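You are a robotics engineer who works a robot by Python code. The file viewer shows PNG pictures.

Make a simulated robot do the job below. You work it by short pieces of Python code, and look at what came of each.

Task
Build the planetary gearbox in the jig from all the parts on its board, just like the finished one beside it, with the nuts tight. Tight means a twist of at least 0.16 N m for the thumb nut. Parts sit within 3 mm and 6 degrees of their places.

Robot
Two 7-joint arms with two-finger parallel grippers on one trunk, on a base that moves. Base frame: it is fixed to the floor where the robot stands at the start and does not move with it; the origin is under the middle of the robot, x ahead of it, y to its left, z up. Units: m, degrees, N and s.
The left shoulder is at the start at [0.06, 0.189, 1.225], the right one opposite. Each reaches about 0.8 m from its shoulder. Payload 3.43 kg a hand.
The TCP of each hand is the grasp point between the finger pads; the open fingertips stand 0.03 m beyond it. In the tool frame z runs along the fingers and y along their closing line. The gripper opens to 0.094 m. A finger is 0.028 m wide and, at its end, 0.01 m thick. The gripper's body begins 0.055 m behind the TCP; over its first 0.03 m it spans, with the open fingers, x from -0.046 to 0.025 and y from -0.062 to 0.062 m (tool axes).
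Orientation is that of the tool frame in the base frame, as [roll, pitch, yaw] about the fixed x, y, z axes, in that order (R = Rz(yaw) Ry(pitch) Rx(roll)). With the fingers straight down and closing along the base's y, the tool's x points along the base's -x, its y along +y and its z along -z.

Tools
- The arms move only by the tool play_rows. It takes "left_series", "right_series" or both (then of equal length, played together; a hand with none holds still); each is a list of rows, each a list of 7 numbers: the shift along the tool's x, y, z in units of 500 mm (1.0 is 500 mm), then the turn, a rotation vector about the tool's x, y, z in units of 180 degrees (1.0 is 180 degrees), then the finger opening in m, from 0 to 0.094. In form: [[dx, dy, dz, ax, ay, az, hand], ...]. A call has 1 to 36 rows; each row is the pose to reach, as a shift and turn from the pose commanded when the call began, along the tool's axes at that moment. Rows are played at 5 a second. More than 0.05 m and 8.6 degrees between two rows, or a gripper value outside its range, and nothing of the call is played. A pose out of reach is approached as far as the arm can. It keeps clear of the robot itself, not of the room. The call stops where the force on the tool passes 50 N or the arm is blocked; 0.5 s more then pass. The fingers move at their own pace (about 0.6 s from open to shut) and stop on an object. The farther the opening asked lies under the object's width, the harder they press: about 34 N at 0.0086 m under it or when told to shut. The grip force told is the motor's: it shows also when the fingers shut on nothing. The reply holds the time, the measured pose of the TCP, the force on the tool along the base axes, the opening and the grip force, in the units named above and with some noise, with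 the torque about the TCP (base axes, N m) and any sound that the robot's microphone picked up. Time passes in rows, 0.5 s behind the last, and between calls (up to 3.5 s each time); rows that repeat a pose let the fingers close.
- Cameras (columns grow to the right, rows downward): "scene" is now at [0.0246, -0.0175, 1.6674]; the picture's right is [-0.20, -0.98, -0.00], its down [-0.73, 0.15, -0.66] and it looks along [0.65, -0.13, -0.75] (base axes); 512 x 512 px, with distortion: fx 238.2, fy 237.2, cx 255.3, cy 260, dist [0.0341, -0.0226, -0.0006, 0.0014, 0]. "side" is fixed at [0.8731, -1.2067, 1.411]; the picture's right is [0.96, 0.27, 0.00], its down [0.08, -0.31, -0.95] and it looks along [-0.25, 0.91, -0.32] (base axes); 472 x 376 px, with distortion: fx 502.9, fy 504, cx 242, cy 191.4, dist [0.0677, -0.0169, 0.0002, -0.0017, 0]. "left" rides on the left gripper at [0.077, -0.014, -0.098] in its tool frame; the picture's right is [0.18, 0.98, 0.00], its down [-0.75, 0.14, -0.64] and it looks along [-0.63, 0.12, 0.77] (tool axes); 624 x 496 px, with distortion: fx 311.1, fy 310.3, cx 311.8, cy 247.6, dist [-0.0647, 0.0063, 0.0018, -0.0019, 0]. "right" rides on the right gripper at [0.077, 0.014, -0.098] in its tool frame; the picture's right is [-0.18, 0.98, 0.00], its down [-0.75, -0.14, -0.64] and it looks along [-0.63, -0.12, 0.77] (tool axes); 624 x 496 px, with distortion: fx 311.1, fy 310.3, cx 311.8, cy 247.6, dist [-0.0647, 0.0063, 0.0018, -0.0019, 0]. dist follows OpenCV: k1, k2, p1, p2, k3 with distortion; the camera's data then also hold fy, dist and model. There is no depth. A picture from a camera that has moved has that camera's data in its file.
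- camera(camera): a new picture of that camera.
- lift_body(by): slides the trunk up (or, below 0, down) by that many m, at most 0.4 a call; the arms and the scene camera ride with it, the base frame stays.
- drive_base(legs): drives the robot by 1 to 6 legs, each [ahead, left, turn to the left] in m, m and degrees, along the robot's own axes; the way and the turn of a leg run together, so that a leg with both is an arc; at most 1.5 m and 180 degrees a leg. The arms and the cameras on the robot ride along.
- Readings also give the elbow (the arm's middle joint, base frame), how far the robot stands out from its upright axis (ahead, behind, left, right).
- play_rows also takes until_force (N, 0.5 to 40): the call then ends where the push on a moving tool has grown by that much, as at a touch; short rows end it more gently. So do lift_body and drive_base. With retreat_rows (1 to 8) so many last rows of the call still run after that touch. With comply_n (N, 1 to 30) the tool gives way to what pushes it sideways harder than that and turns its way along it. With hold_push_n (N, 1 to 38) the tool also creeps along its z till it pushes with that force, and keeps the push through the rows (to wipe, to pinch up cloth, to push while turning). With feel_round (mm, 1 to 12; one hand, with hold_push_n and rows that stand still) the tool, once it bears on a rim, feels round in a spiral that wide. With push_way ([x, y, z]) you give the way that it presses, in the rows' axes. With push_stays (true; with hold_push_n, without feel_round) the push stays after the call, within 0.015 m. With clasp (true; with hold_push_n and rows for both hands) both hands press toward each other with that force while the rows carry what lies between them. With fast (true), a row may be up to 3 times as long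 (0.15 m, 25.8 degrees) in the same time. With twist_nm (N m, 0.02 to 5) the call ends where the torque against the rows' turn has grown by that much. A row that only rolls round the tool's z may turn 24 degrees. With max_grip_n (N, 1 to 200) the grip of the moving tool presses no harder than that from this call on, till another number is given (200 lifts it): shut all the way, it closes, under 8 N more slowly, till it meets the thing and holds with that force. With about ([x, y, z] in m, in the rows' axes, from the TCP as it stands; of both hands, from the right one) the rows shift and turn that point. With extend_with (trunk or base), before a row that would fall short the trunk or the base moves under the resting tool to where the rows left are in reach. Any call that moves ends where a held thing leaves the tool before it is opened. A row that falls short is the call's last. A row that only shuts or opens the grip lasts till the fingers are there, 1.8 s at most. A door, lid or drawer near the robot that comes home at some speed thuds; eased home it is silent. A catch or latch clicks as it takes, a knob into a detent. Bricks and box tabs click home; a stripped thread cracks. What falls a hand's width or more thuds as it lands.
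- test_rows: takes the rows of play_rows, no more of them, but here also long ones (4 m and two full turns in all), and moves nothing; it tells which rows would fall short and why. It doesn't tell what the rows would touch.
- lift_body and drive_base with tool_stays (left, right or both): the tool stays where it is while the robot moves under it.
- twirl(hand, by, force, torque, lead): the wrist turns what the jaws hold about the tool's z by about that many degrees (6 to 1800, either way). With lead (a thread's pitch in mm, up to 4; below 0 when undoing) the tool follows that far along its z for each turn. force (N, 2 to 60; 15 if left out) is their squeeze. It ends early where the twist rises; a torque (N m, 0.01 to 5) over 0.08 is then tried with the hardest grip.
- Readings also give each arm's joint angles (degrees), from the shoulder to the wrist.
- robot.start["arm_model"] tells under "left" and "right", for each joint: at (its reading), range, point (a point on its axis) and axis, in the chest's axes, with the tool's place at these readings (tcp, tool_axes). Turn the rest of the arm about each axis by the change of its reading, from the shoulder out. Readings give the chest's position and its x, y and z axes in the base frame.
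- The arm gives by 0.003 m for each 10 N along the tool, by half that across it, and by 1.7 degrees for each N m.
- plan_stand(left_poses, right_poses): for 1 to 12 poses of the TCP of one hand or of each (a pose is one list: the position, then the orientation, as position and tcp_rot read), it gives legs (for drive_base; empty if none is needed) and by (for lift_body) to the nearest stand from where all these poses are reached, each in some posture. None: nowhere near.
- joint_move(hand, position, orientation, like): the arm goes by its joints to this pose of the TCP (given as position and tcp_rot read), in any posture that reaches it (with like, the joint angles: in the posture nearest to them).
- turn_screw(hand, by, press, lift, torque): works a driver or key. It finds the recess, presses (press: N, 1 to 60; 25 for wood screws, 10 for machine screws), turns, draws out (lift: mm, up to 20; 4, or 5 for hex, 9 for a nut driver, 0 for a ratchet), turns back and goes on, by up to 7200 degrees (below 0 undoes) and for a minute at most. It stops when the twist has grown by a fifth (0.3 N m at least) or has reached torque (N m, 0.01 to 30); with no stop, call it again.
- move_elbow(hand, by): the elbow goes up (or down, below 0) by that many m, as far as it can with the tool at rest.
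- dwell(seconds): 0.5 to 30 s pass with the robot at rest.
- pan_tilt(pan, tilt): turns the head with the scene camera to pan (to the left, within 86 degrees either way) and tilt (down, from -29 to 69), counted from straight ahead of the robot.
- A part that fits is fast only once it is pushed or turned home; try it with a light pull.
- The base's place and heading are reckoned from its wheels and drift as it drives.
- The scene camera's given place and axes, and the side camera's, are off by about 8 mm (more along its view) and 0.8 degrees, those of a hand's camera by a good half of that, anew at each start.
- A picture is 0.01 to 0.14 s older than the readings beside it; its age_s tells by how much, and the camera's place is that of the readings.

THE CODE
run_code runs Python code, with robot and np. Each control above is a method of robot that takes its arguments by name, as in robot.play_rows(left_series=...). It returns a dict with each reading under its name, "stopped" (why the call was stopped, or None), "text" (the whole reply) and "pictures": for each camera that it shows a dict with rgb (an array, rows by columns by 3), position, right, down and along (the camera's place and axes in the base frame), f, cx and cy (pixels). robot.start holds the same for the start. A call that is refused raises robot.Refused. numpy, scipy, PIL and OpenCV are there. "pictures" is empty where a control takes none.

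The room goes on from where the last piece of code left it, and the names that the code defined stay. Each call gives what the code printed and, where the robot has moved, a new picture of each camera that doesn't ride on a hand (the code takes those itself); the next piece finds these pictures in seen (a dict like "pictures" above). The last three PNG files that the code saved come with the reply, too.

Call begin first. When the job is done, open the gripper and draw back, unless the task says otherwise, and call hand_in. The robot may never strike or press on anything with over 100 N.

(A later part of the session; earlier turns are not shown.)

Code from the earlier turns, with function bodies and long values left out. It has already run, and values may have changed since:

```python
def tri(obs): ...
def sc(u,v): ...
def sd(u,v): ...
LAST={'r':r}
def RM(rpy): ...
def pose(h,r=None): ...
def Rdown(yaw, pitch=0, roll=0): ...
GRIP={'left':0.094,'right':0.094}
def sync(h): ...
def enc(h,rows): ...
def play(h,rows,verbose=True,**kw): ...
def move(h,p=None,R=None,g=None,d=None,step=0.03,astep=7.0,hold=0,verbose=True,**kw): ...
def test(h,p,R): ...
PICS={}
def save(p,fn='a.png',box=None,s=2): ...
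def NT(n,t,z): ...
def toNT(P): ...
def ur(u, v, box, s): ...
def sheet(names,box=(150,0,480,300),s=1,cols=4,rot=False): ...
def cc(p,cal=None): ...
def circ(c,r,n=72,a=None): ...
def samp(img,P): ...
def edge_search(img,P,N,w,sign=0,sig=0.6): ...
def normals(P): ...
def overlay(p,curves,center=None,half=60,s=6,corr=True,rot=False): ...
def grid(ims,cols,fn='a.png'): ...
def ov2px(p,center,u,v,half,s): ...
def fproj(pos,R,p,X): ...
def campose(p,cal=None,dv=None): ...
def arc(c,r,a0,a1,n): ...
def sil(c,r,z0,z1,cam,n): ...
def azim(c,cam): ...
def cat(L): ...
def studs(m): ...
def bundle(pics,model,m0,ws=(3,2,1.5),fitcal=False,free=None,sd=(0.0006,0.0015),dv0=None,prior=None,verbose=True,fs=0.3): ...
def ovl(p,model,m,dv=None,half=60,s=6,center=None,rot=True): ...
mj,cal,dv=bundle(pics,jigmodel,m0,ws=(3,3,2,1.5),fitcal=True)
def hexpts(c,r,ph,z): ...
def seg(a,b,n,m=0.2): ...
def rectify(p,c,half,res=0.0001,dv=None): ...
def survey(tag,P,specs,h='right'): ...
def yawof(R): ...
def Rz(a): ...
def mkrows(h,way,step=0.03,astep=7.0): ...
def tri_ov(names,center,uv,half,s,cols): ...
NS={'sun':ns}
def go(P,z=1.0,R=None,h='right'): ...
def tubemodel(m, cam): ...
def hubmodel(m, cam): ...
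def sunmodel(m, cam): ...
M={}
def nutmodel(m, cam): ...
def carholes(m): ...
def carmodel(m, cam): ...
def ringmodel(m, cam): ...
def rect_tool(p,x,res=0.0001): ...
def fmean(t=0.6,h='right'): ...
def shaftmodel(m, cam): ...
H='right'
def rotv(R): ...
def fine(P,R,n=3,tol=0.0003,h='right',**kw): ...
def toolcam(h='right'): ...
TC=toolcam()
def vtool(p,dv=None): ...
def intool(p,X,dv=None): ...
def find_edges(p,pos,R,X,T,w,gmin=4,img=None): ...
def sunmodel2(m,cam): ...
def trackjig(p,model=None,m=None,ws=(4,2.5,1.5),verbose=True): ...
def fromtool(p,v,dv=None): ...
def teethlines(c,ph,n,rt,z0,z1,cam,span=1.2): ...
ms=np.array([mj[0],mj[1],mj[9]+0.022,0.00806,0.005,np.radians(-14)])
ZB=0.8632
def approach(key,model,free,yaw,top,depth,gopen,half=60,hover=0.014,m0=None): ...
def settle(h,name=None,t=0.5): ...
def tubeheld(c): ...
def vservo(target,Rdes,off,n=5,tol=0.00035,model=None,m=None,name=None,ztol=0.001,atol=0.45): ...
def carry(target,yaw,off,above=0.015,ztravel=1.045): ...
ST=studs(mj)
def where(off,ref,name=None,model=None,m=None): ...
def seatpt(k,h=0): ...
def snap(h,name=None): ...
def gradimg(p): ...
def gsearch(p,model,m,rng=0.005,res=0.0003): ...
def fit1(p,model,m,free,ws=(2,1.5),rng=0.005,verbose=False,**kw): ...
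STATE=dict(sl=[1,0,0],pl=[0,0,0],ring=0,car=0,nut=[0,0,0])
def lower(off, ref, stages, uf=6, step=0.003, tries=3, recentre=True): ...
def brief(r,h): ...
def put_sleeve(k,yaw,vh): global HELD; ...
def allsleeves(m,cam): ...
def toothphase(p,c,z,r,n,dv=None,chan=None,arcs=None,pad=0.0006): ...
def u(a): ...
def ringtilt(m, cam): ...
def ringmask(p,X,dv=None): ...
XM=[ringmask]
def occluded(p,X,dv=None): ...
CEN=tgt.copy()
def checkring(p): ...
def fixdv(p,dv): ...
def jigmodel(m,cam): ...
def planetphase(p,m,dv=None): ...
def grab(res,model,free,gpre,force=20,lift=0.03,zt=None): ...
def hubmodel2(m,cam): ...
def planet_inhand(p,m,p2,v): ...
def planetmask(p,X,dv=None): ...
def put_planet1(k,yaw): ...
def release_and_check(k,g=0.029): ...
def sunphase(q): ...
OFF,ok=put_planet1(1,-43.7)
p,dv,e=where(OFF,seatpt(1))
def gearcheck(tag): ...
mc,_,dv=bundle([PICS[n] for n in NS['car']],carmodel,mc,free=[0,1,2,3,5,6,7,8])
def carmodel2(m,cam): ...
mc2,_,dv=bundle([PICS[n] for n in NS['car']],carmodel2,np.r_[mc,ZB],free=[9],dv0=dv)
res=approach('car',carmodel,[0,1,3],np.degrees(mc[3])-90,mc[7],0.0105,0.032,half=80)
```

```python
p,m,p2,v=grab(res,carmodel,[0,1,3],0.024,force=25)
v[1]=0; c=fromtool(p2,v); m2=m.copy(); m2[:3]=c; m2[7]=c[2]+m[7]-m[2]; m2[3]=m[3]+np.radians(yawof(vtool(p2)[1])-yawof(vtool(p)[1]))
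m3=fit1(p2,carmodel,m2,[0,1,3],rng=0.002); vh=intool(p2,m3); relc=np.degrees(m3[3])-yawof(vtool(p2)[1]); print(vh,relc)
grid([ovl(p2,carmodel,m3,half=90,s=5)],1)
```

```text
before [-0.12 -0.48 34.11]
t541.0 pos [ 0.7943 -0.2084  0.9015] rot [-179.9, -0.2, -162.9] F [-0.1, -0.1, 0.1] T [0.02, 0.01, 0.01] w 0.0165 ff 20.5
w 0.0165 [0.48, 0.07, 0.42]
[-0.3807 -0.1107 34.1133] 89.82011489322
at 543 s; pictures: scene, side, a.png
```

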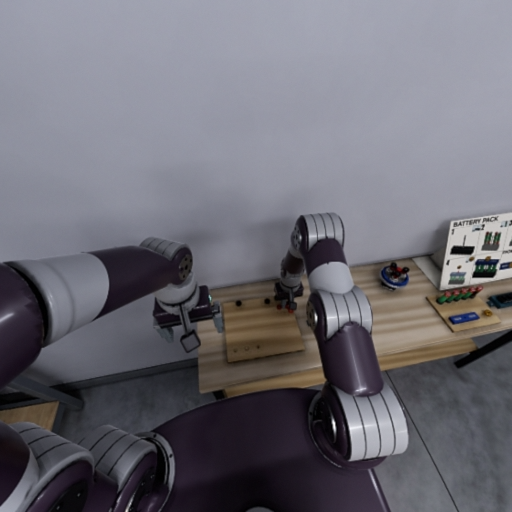

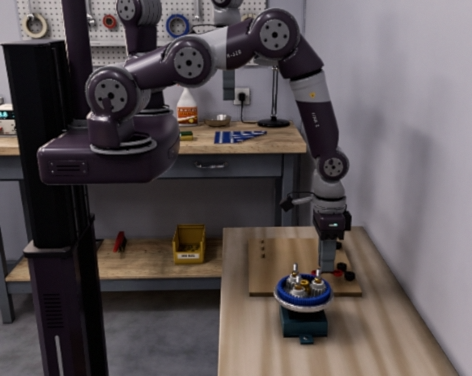

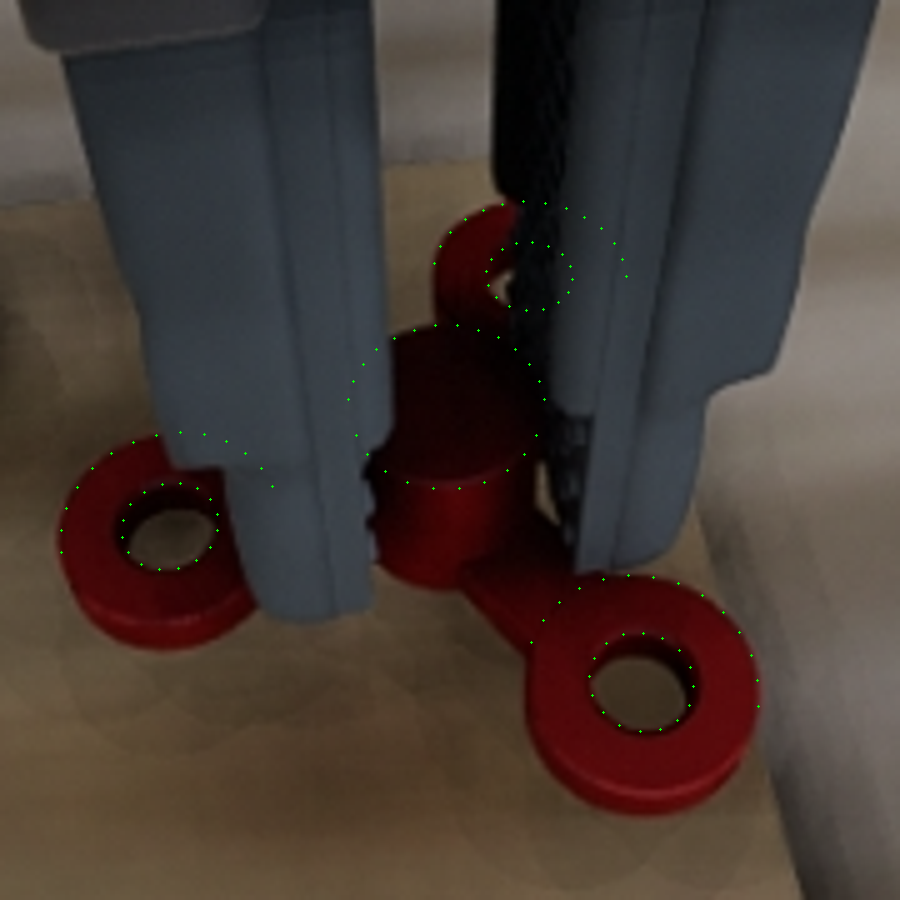

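```python
_jm=jigmodel
RINGM=np.array([mj[0]+0.00005,mj[1]+0.00059,mj[9]+0.0126,0.05005])
def jigmodel(m,cam): return cat([_jm(m,cam),ringmodel(RINGM,cam)])
def carmask(p,X,dv=None):
    t,R=vtool(p,dv); Y=(X-t)@R; o=TC[0]; occ=np.zeros(len(X),bool)
    cs=[(0,0,-14,.010),(0,0,-7,.010),(0,0,0,.012),(0,0,5,.012)]
    for a in (90,210,330):
        for rr,rad in((27,.0115),(15,.007)):
            for dz in(0,5): cs.append((-rr*np.cos(np.radians(a)),rr*np.sin(np.radians(a)),dz,rad))
    for cx,cy,dz,rad in cs:
        z=(vh[2]+dz)/1000; s=(z-o[2])/(Y[:,2]-o[2]); Q=o+(Y-o)*s[:,None]
        occ|=(s<1)&(np.hypot(Q[:,0]-(vh[0]+cx)/1000,Q[:,1]-(vh[1]+cy)/1000)<rad)
    return occ
XM[:]=[carmask]
YC=np.degrees(mj[6])+120-relc; OFF=(vh[0],vh[1],vh[2]+4.7); print(YC)
carry(CEN+[0,0,0.053],YC,OFF,above=0.008)
p,t,R,dv=vservo(CEN+[0,0,0.053],Rdown(YC),OFF,n=5,tol=0.0004)
grid([ovl(p,jigmodel,mj,dv,half=130,s=4)],1)
```

```text
46.39547795602954
err mm [-1.82 -0.89 -7.03] deg [0.12 0.23 0.09] dv [-0.8  0.2  0.3]
err mm [ 0.83  0.42 -0.41] deg [0.08 0.29 0.11] dv [0.  0.8 0.7]
err mm [ 0.64  0.28 -0.39] deg [-0.48  0.17  0.09] dv [-0.2  0.6  0.9]
err mm [ 0.37 -0.03 -0.03] deg [-0.06  0.12  0.07] dv [-0.3 -0.7  0.2]
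at 551 s; pictures: scene, side, a.png
```

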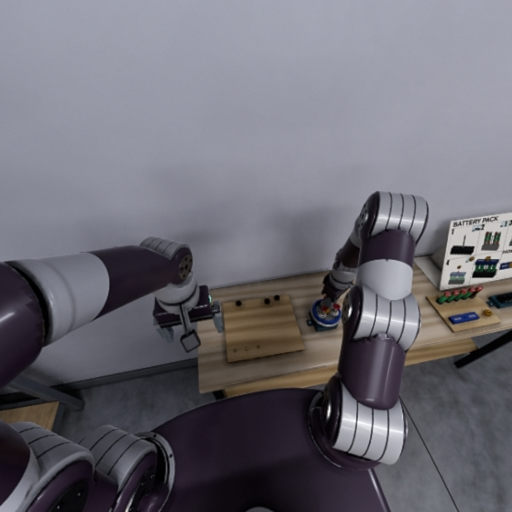

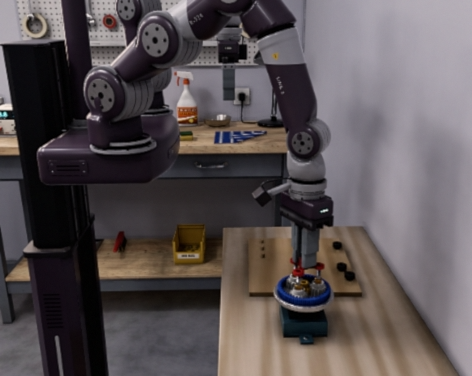

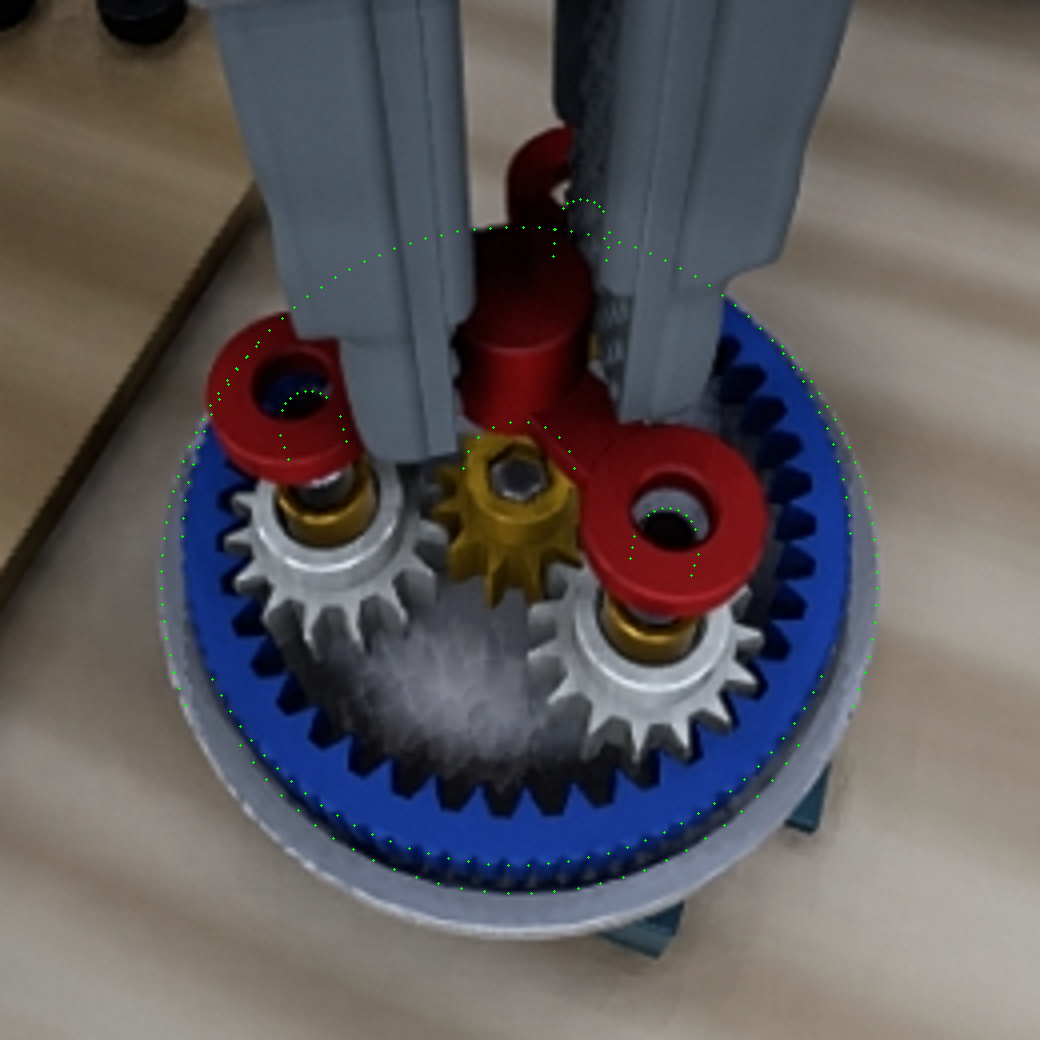

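```python
p,dv,e,ok=lower(OFF,CEN,[43,31],step=0.002,uf=5); print(ok)
grid([ovl(p,jigmodel,mj,dv,half=130,s=4)],1)
```

```text
part vs seat mm [-0.37  0.03 53.17] F [0.29, 0.35, -0.41] T [-0.02, 0.0, -0.02] w 0.0165 yaw 46.32
part vs seat mm [-0.27 -0.4  42.91] F [0.68, 0.7, -0.11] T [0.0, -0.06, -0.04] w 0.0165 yaw 46.25
part vs seat mm [ 0.28  0.38 31.51] F [0.06, 0.31, 0.22] T [-0.03, 0.02, -0.01] w 0.0165 yaw 46.33
True
at 556 s; pictures: scene, side, a.png
```

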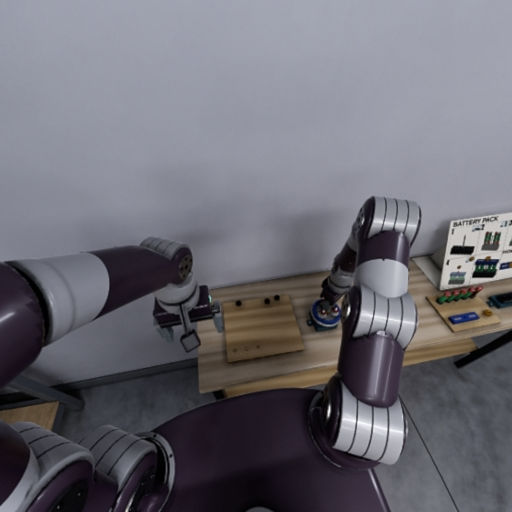

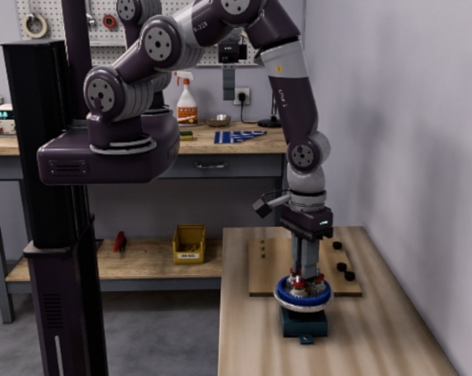

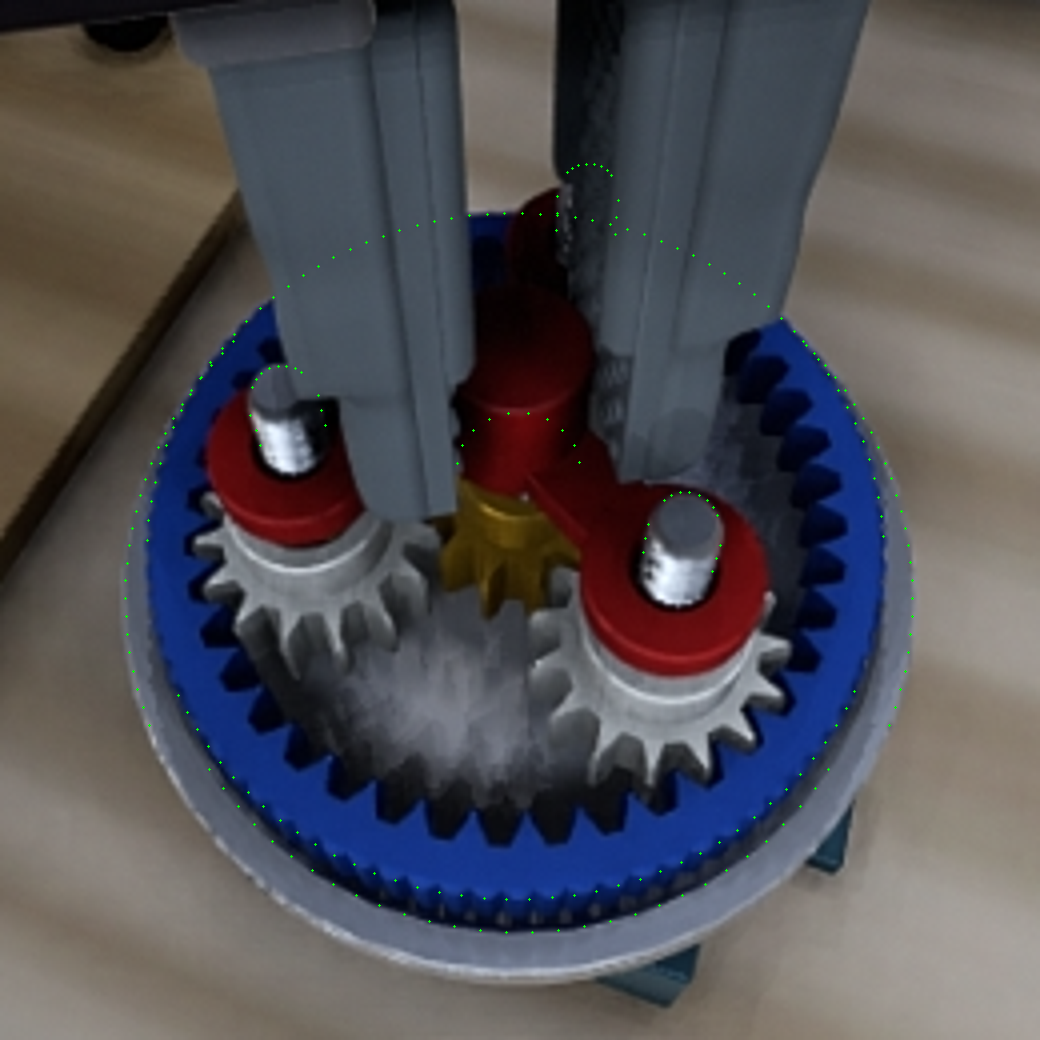

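```python
r=move(H,d=[0,0,-0.003],step=0.001,until_force=5)
p,dv,e=where(OFF,CEN)
move(H,g=0.0215,hold=3,verbose=False); XM.clear(); STATE['car']=1
move(H,d=[0,0,0.045],step=0.006,verbose=False); sync(H)
move(H,[mj[0],mj[1],1.04],Rdown(16.2),g=0.09,verbose=False,astep=8)
nn=survey('cc',np.array([mj[0],mj[1],0.92]),[(0,0,.115,0),(-100,0,.11,0),(100,0,.11,0),(0,35,.10,-0.045)])
move(H,[mj[0],mj[1],1.045],Rdown(16.2),verbose=False)
pp=[fixdv(PICS[n],trackjig(PICS[n],verbose=False)[2]) for n in nn]
def carin(m,cam):
    L=[]; az=azim(m,cam)
    for k,c in enumerate(carholes(m)):
        a=azim(c,cam); L+= [arc(c,m[5],a-1.2,a+1.2,8),arc(c,m[6],a+1.3,a+2.2,6),arc(c,m[6],a-2.2,a-1.3,6),arc(c,m[6]-0.0003,a-1,a+1,8)]
    L.append(arc([m[0],m[1],m[7]],m[8],az+np.pi-1.5,az+np.pi+1.5,14)); L.append(arc([m[0],m[1],m[7]],m[8]-0.0003,az-1.2,az+1.2,10))
    return cat(L)
m0=mc.copy(); m0[:3]=CEN+[0,0,0.0347]; m0[3]=mj[6]; m0[7]=mj[9]+0.0485
mci,_,_=bundle(pp,carin,m0,ws=(2.5,2,1.5),free=[0,1,2,3,7],sd=(1e-4,1e-4)); print((mci[:3]-CEN)*1000,(mci[7]-mj[9])*1000,np.degrees(mci[3]))
grid([ovl(p,carin,mci,None,half=110,s=3,center=[mj[0],mj[1],0.94]) for p in pp],2)
```

```text
t557.2 pos [ 0.7682 -0.3558  0.9889] rot [-179.9, 0.1, -133.7] F [0.1, 0.0, 0.3] T [0.04, 0.03, -0.01] w 0.0165 ff 20.2 STOPPED: stopped in row 3 (right hand): the force on the tool changed by as much as was asked; the commanded pose now l
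part vs seat mm [ 0.56  0.16 31.35] F [0.33, -0.09, 0.47] T [0.03, -0.02, 0.03] w 0.0165 yaw 46.34
med res [0.51 0.48 0.53 0.47] 
m [ 767.66 -356.12  957.54  277.9    27.02    4.67   10.47  970.7     8.98] 
sig [0.07 0.06 0.11 1.57 0.11]
[ 0.1777  0.0679 37.0317] 50.19043560166936 15.922422876494208
at 580 s; pictures: scene, side, a.png
```

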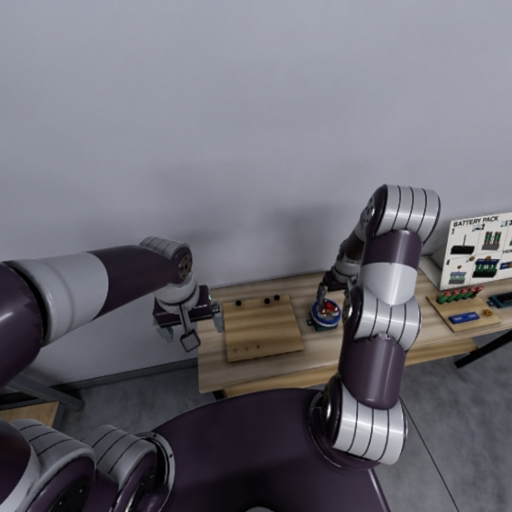

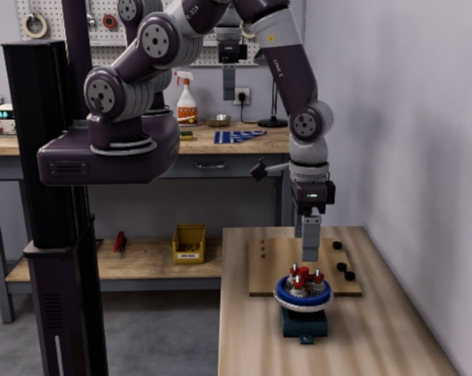

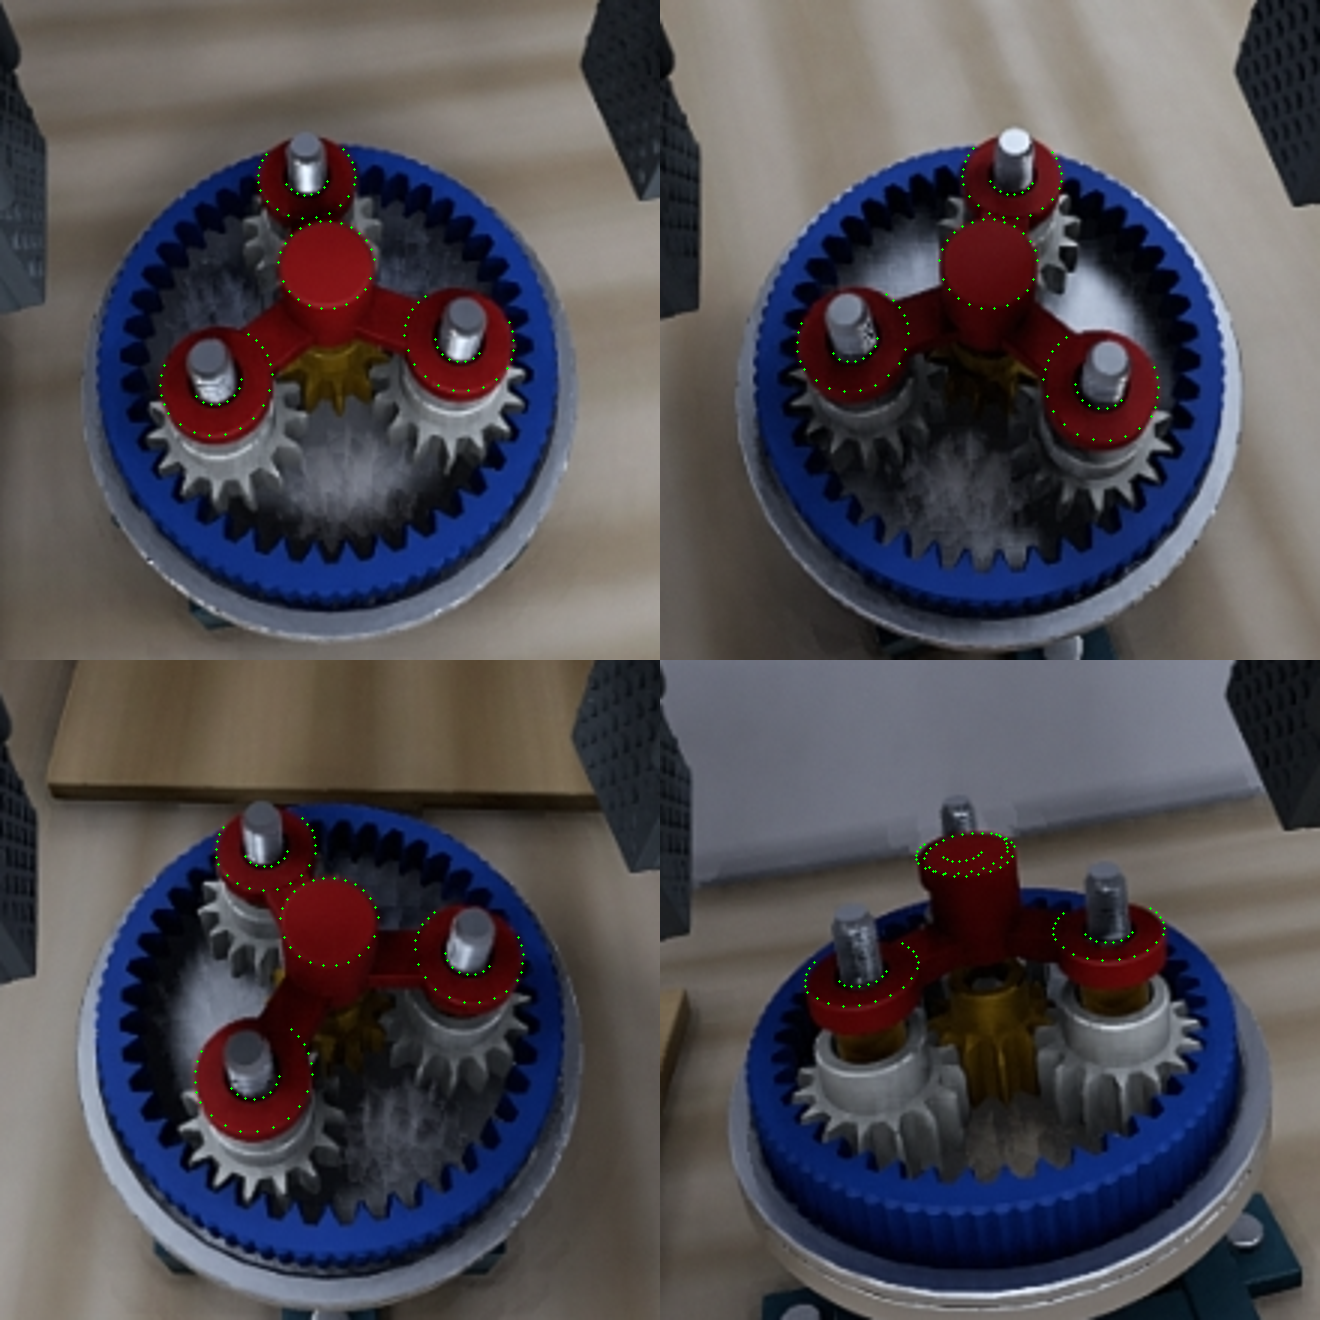

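```python
fp=[PICS[n] for n in('f1','f2','f3','f4')]
def f2px(u,v): return ur(u,v,(130,200),3.5)
Xs,e=tri([(cc(fp[1]),f2px(665,325)),(cc(fp[3]),f2px(636,290)),(cc(fp[0]),(607/2-.25,294/2-.25)),(cc(fp[2]),f2px(655,352))]); print(Xs,e)
Xn,e=tri([(cc(fp[1]),f2px(820,315)),(cc(fp[3]),f2px(776,283)),(cc(fp[0]),(533/2-.25,296/2-.25)),(cc(fp[2]),f2px(796,326))]); print(Xn,e)
def finmodel(m,cam): # x,y,zfloor,phase,zstub,zeye,znut,zeyebot,zknurl
    c=[m[0],m[1],m[2]+0.00276]; az=azim(c,cam); L=[arc(c,mj[3],az+1.05,az+1.9,20),arc(c,mj[3],az-1.9,az-1.05,20),arc(c,mj[4],az-.9,az+.9,20)]
    L.append(ringmodel([m[0],m[1],m[2]+0.0126,0.05005],cam))
    s=[m[0],m[1],m[2]+m[4]]; L+=[arc(s,0.009,az+np.pi-1.5,az+np.pi+1.5,14),arc(s,0.0087,az-1.2,az+1.2,10)]
    for k in range(3):
        a=m[3]+k*2*np.pi/3; x,y=m[0]+0.027*np.cos(a),m[1]+0.027*np.sin(a); b=azim([x,y],cam)
        L+=[arc([x,y,m[2]+m[5]],0.0102,b-1.2,b+1.2,10),arc([x,y,m[2]+m[7]],0.0105,b-1.2,b+1.2,10),arc([x,y,m[2]+m[6]],0.0117,b+np.pi-1.4,b+np.pi+1.4,14),arc([x,y,m[2]+m[8]],0.0117,b-1.2,b+1.2,10)]
    return cat(L)
m0=[Xs[0],Xs[1],Xs[2]-0.050,np.arctan2(*(Xn-Xs)[1::-1]),0.050,0.037,Xn[2]-Xs[2]+0.050,0.031,0.042]
mf,_,dv=bundle(fp,finmodel,m0,ws=(3,2.5,2,1.5),sd=(0.001,0.0015))
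GAM=0.7; grid([ovl(p,finmodel,mf,d,half=100,s=3) for p,d in zip(fp,dv)],2); GAM=1
def carin2(m,cam):
    L=[]
    for k in range(3):
        x,y=ST[k][:2]; b=azim([x,y],cam); L+=[arc([x,y,mj[9]+m[0]],0.0102,b-1.2,b+1.2,10),arc([x,y,mj[9]+m[1]],0.0105,b-1.2,b+1.2,10)]
    return cat(L)
_=bundle(pp,carin2,[0.037,0.031],ws=(2,1.5),sd=(1e-4,1e-4))
```

```text
[ 0.969  -0.6643  0.9625] [array([-1.8, -0.2]), array([0.6, 0.1]), array([0.7, 0.1]), array([ 0.2, -0. ])]
[ 0.9713 -0.6917  0.9635] [array([-1.5, -0.6]), array([ 0.2, -0.3]), array([1.1, 0.8]), array([0. , 0.1])]
med res [0.25 0.24 0.35 0.25] 
m [  968.84  -664.3    912.02 -1514.5     50.49    37.4     51.48    31.23    42.14] 
sig [0.51 0.51 0.51 1.66 0.08 0.08 0.07 0.08 0.08]
med res [0.61 0.48 0.65 0.43] 
m [36.98 31.57] 
sig [0.13 0.13]
at 580 s; pictures: a.png
```

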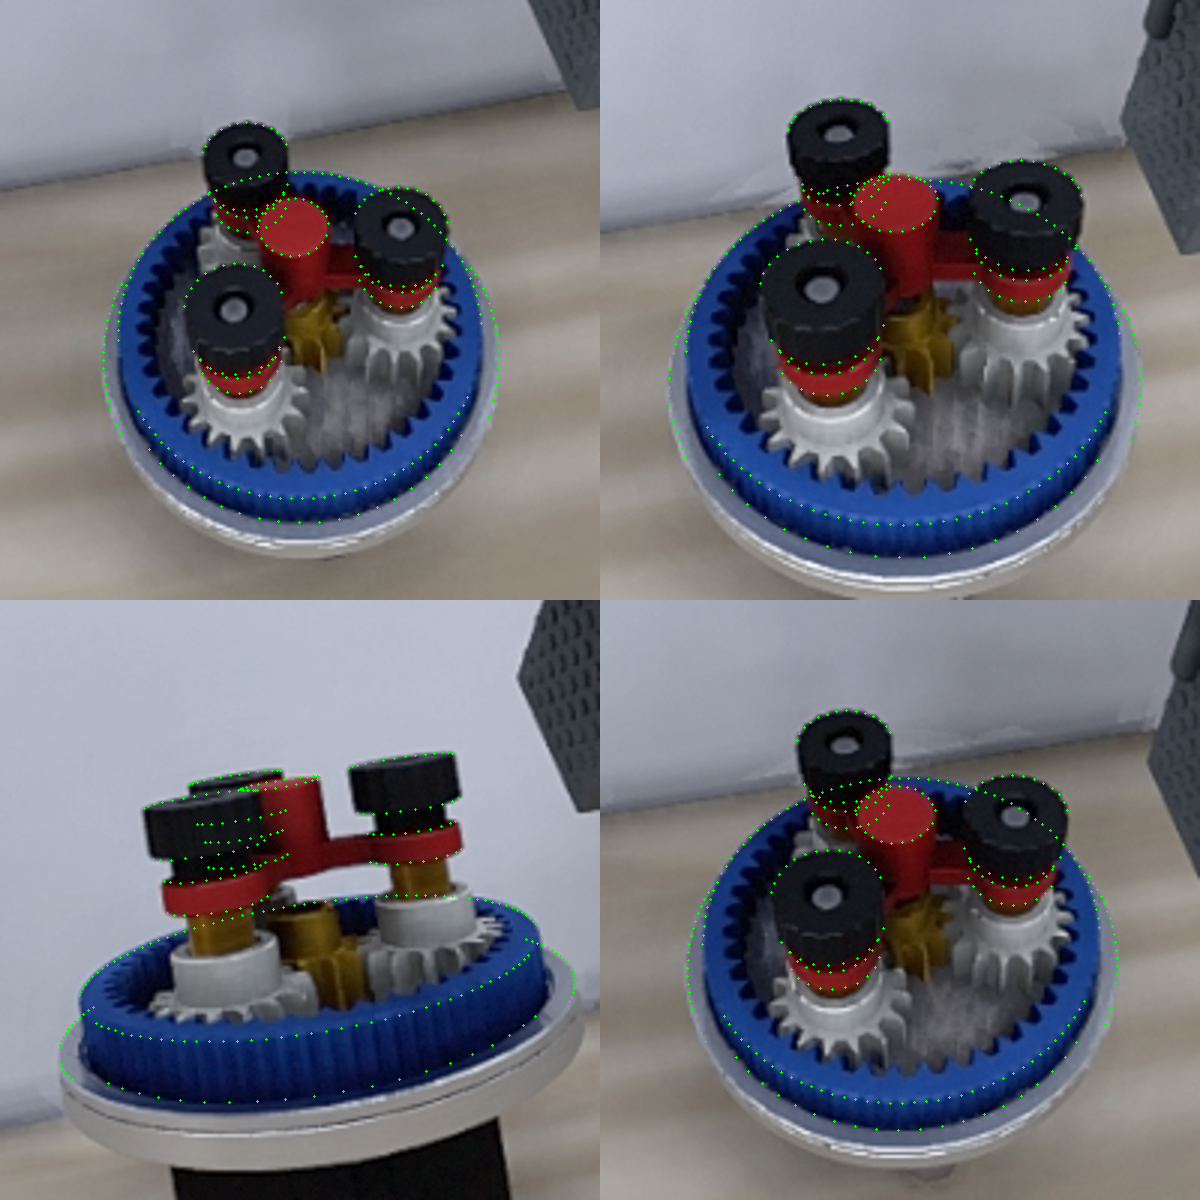

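```python
for k in('nut1','nut2','nut3'): M[k][2:]=[0.8760,0.0117,0.0047,0.8760-0.0088]
sync(H); GAM=0.6
res=approach('nut3',nutmodel,[0,1],-20,0.8760,0.0065,0.036); GAM=1
```

```text
nut3 shift [-0.6 -0.5] in tool [-0.6 -1.3 43.5] good 0.74
down: in tool [-0.21 -0.76 22.67] [ 0.8441 -0.1724  0.8981] [0.06, 0.28, 0.35]
at 587 s; pictures: scene, side, a.png
```

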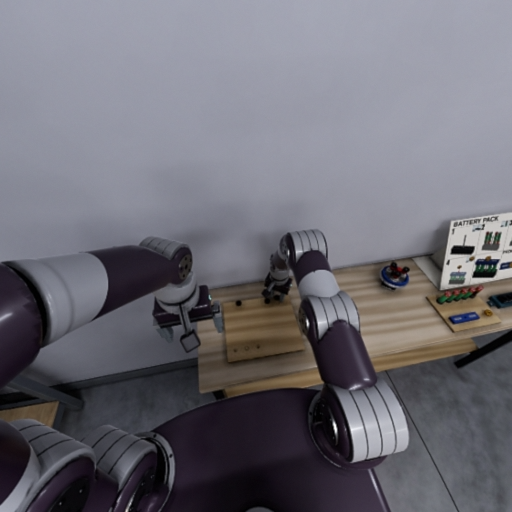

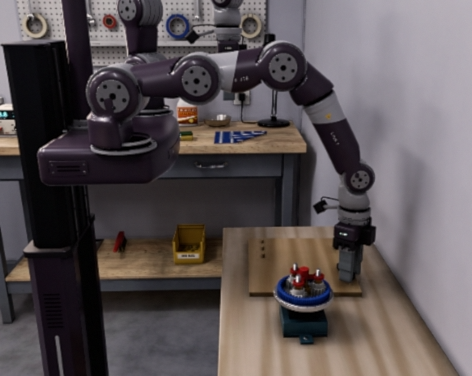

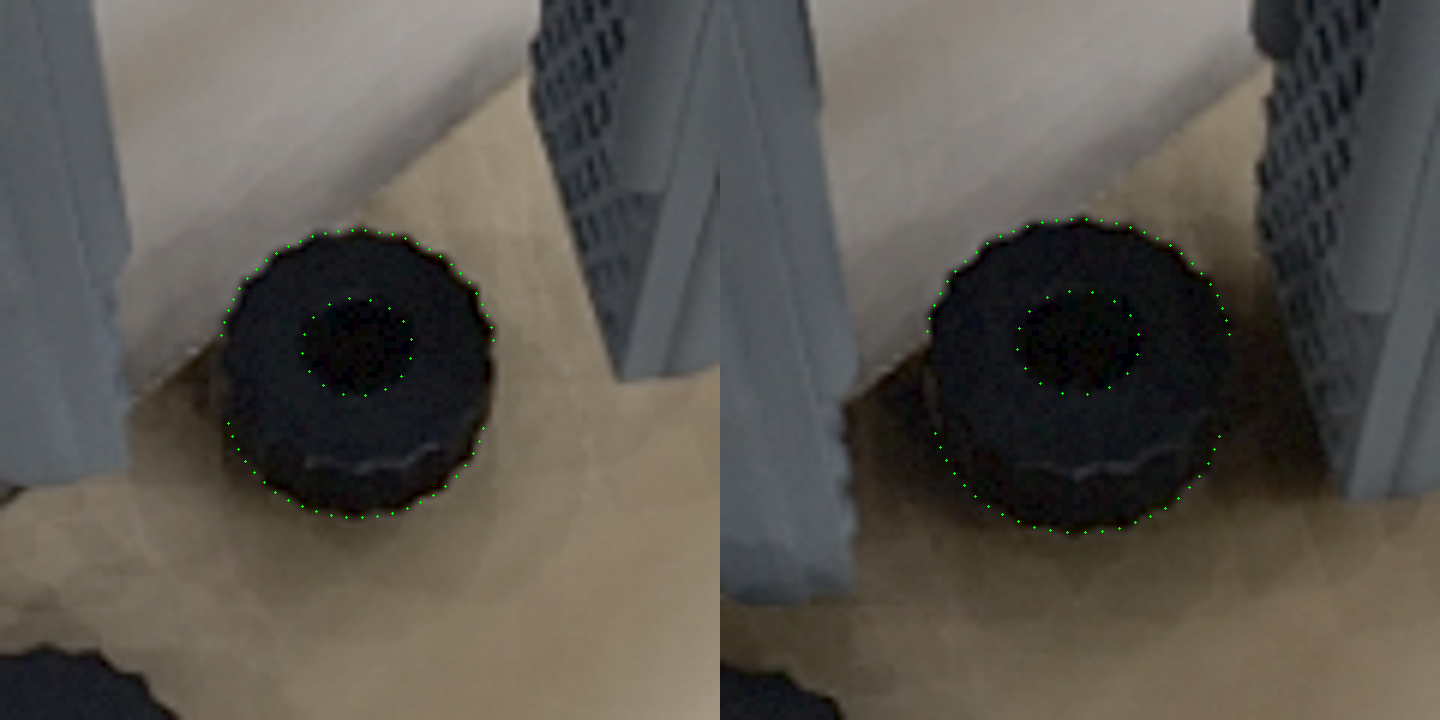

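```python
def nutheld(c): return np.array([*c,0.0117,0.0047,c[2]-0.0088])
def nut_inhand(p,m,p2,v):
    global GAM
    v=v.copy(); v[1]=0
    m3=fit1(p2,nutmodel,nutheld(fromtool(p2,v)),[0,1],rng=0.002); vh=intool(p2,m3); print('in hand',vh)
    GAM=0.55; grid([ovl(p,nutmodel,m,half=45,s=6),ovl(p2,nutmodel,m3,half=45,s=6)],2,'b.png'); GAM=1
    return vh
def nutmask(p,X,dv=None):
    t,R=vtool(p,dv); Y=(X-t)@R; o=TC[0]; occ=np.zeros(len(X),bool)
    for dz,rad in [(0,.013),(5,.013),(9.5,.013),(14,.010)]:
        z=(vh[2]+dz)/1000; s=(z-o[2])/(Y[:,2]-o[2]); Q=o+(Y-o)*s[:,None]
        occ|=(s<1)&(np.hypot(Q[:,0]-vh[0]/1000,Q[:,1]-vh[1]/1000)<rad)
    return occ
def jigmodel(m,cam):
    s=[mci[0],mci[1],mci[7]]; az=azim(s,cam)
    return cat([_jm(m,cam),ringmodel(RINGM,cam),arc(s,0.009,az+np.pi-1.5,az+np.pi+1.5,14)])
p,m,p2,v=grab(res,nutmodel,[0,1],0.029,force=15,zt=23.2)
vh=nut_inhand(p,m,p2,v)
```

```text
before [-0.02 -0.33 23.06]
t590.0 pos [ 0.8441 -0.1739  0.8983] rot [-179.8, 0.1, 160.1] F [0.7, -0.4, -1.2] T [0.01, 0.02, -0.01] w 0.0232 ff 13.8
w 0.0232 [0.09, -0.29, -0.15]
in hand [-0.1016  0.0842 23.0641]
at 592 s; pictures: scene, side, b.png
```

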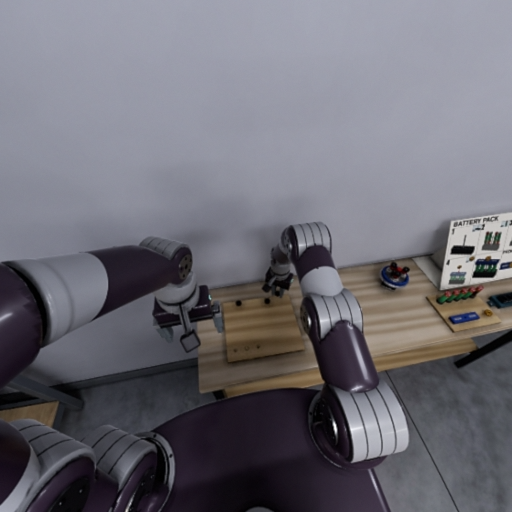

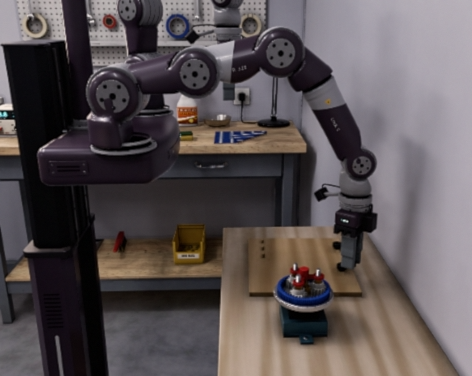

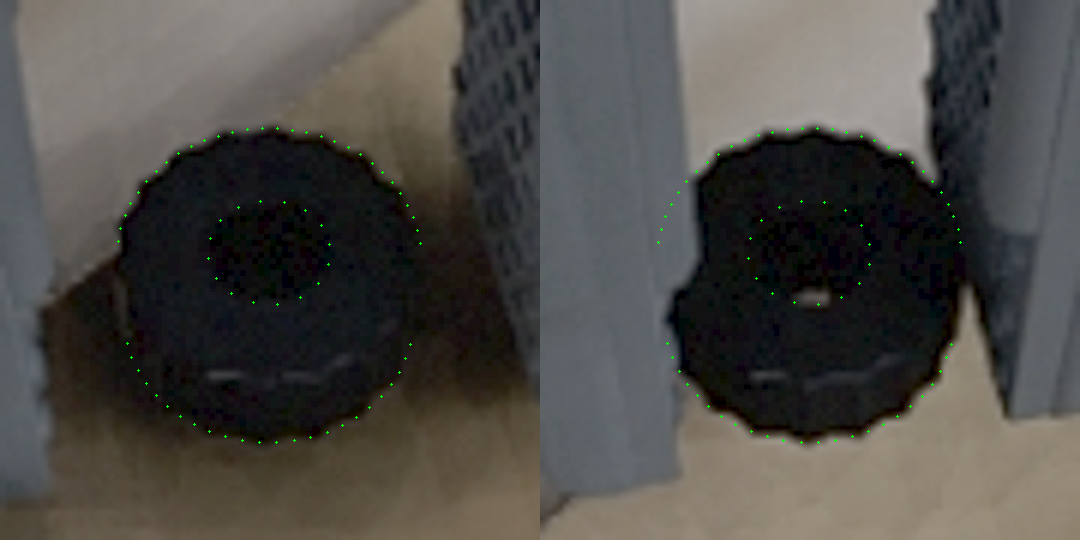

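```python
XM[:]=[nutmask]; OFF=(vh[0],0,vh[2]+14); k=0; Y0=130
carry(seatpt(k,0.052),Y0,OFF,above=0.008)
p,t,R,dv=vservo(seatpt(k,0.052),Rdown(Y0),OFF,n=5,tol=0.00035)
im0=ovl(p,jigmodel,mj,dv,half=120,s=3)
r=move(H,d=[0,0,-0.008],step=0.0008,until_force=3)
p,dv,e=where(OFF,seatpt(k))
grid([im0,ovl(p,jigmodel,mj,dv,half=120,s=3)],2); print(r['text'])
```

```text
err mm [-0.02  0.04 -8.22] deg [-0.08  0.23 -0.3 ] dv [-0.5  0.4  0.9]
err mm [0.09 0.22 0.66] deg [-0.03 -0.02  0.22] dv [ 0.2  0.  -0.5]
t602.4 pos [ 0.7952 -0.3488  1.0064] rot [-179.9, 0.1, -50.3] F [0.2, 0.7, 0.2] T [0.01, 0.03, 0.0] w 0.0232 ff 13.6 STOPPED: stopped in row 8 (right hand): the force on the tool changed by as much as was asked; the commanded pose now l
part vs seat mm [ 0.55 -0.87 48.76] F [-0.71, 1.03, 1.01] T [0.04, 0.02, 0.03] w 0.0232 yaw 129.74
time: 602.4
left_position: [0.5149, 0.0166, 1.2578]
left_tcp_rot: [179.9, -0.1, -163.1]
left_force: [0.4, 0.8, -0.1]
left_wrist_torque: [0.0, 0.0, 0.0]
left_gripper_width: 0.094
left_finger_force: 0.1
left_joint angles: [-29.0, -3.2, -2.7, 132.2, 0.0, 53.8, 29.0]
left_elbow: [0.2777, 0.0673, 1.595]
right_position: [0.7952, -0.3488, 1.0064]
right_tcp_rot: [-179.9, 0.1, -50.3]
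right_force: [0.2, 0.7, 0.2]
right_wrist_torque: [0.01, 0.03, 0.0]
right_gripper_width: 0.0232
right_finger_force: 13.6
right_joint angles: [24.8, 52.8, -1.7, 104.4, 0.4, 24.3, -137.8]
right_elbow: [0.6498, -0.3315, 1.4461]
right joints allow a turn about the tool's z of: [310.0, -30.0]
trunk travel left (down, up): [-0.847, 0.143]
robot x, y, heading: [0.2664, -0.1296, 17.3]
stands out: [0.492, 0.262, 0.277, 0.465]
chest position: [0.2707, -0.13, 1.275]
chest axes: [[0.9562, 0.2928, -0.0011], [-0.2928, 0.9562, 0.0006], [0.0012, -0.0002, 1.0]]
head pan, tilt: [-11.5, 48.5]
stopped in row 8 (right hand): the force on the tool changed by as much as was asked; the commanded pose now lies on the row's line, as far along as the tool got
at 603 s; pictures: scene, side, a.png
```

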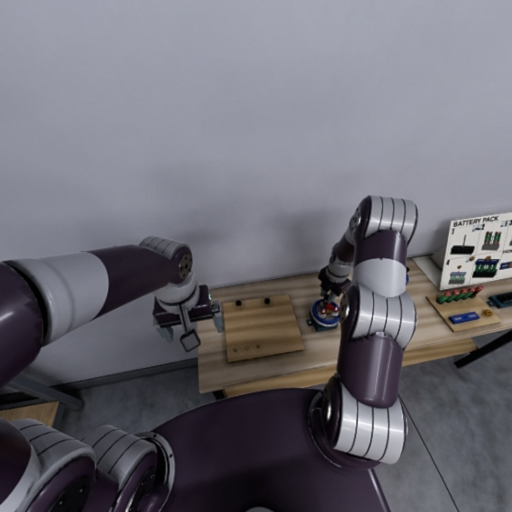

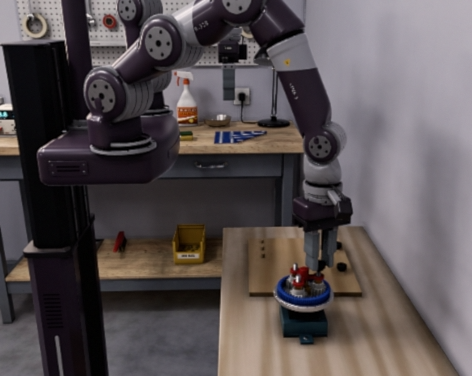

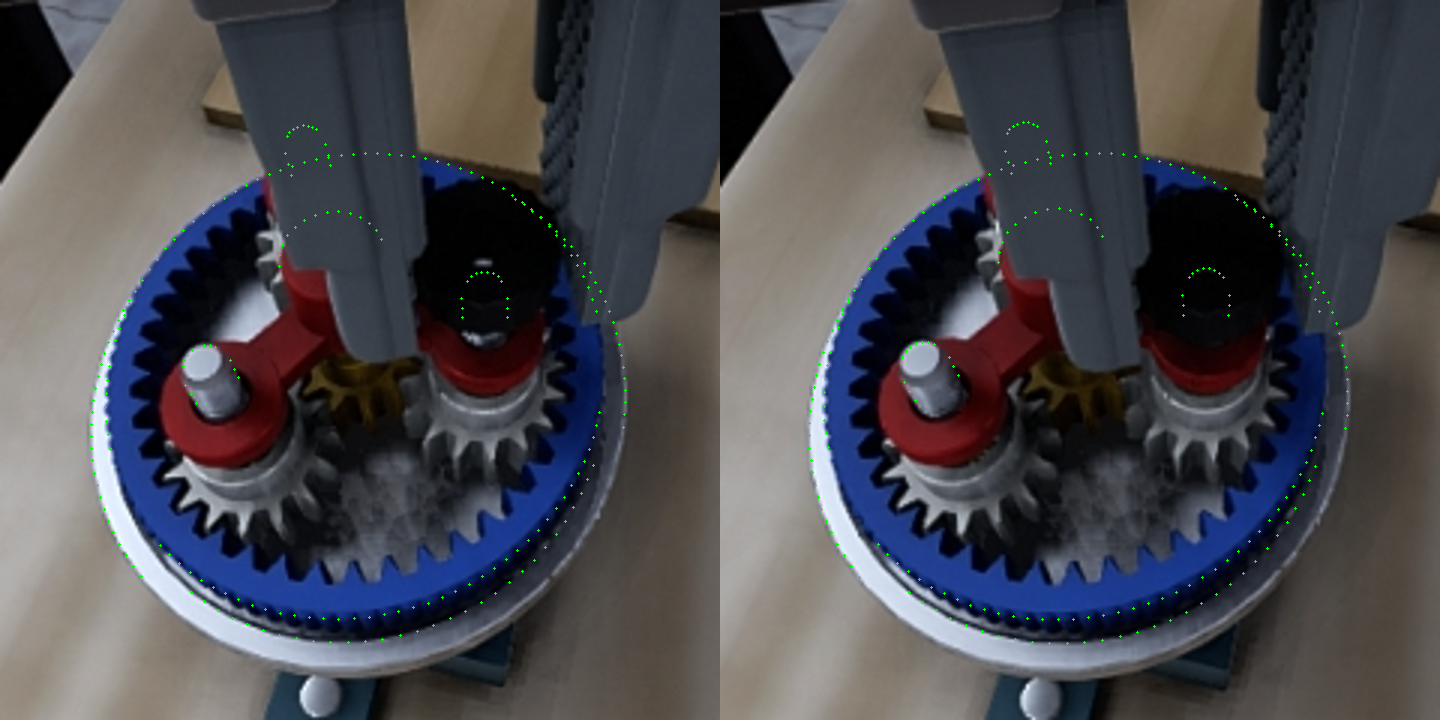

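```python
move(H,d=[-0.0005,0.0008,0],verbose=False,hold=2)
p,dv,e=where(OFF,seatpt(k))
def roll(deg,per=10,dz=0,hold=0,g=None,verbose=True,**kw):
    # deg>0: clockwise from above; dz>0: down
    n=max(1,int(np.ceil(abs(deg)/per))); g=GRIP[H] if g is None else g
    rows=[[0,0,dz*i/n/0.5,0,0,deg*i/n/180,g] for i in range(1,n+1)]; rows+=[rows[-1]]*hold
    r=robot.play_rows(right_series=rows,**kw); LAST['r']=r; GRIP[H]=g; sync(H)
    if verbose or r['stopped']: print(brief(r,H))
    return r
r=roll(0,hold=7,hold_push_n=3)
p,dv,e=where(OFF,seatpt(k))
```

```text
part vs seat mm [ 0.03 -0.18 48.31] F [0.43, 0.02, -0.34] T [0.0, 0.0, 0.02] w 0.0232 yaw 129.75
t606.0 pos [ 0.7925 -0.3477  1.0008] rot [180.0, 0.0, -50.3] F [0.0, -0.2, 3.1] T [-0.05, 0.08, -0.01] w 0.0232 ff 13.4
part vs seat mm [-0.19  0.13 43.39] F [-0.04, -0.63, 3.41] T [-0.02, 0.05, 0.01] w 0.0232 yaw 129.75
at 606 s; pictures: scene, side
```

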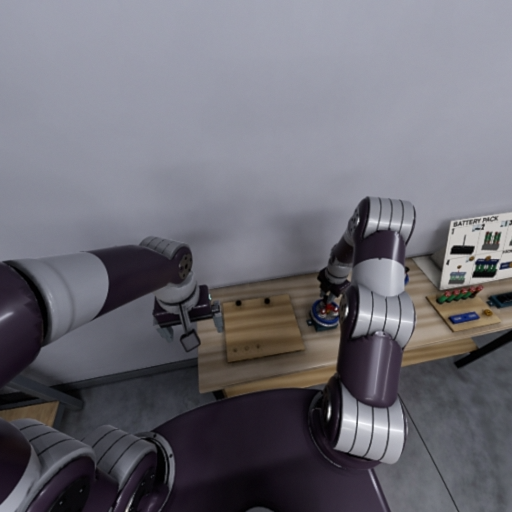

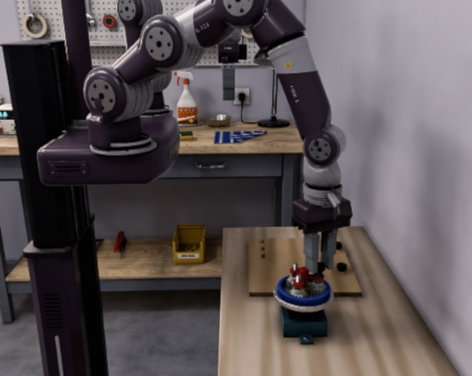

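```python
move(H,d=[0,0,0.0035],verbose=False,hold=1)
p,dv,e=where(OFF,seatpt(k))
r=roll(129.75-36,per=10,hold=1)
p,dv,e=where(OFF,seatpt(k))
if np.hypot(*e[:2])>0.4: move(H,d=[-e[0]*0.0008,-e[1]*0.0008,0],verbose=False,hold=1)
r=roll(0,hold=7,hold_push_n=3)
p,dv,e=where(OFF,seatpt(k))
GAM=0.7; grid([ovl(p,jigmodel,mj,dv,half=130,s=4)],1); GAM=1
```

```text
part vs seat mm [-0.53 -0.03 46.07] F [0.05, -0.52, 0.02] T [-0.01, -0.01, -0.04] w 0.0232 yaw 129.84
t610.1 pos [ 0.7938 -0.3494  1.0033] rot [179.9, -0.3, -143.7] F [-0.1, -0.3, -0.3] T [-0.01, 0.02, -0.01] w 0.0232 ff 13.1
part vs seat mm [-0.06 -0.05 45.87] F [0.21, 0.18, 0.11] T [-0.01, -0.02, 0.02] w 0.0232 yaw 36.42
t612.4 pos [ 0.7933 -0.348   0.9988] rot [179.8, -0.1, -143.8] F [-0.1, 1.1, 2.4] T [0.01, 0.02, -0.02] w 0.0232 ff 13.7
part vs seat mm [ 0.33 -0.06 41.67] F [-0.32, 0.73, 3.14] T [0.0, -0.01, 0.0] w 0.0232 yaw 36.11
at 613 s; pictures: scene, side, a.png
```

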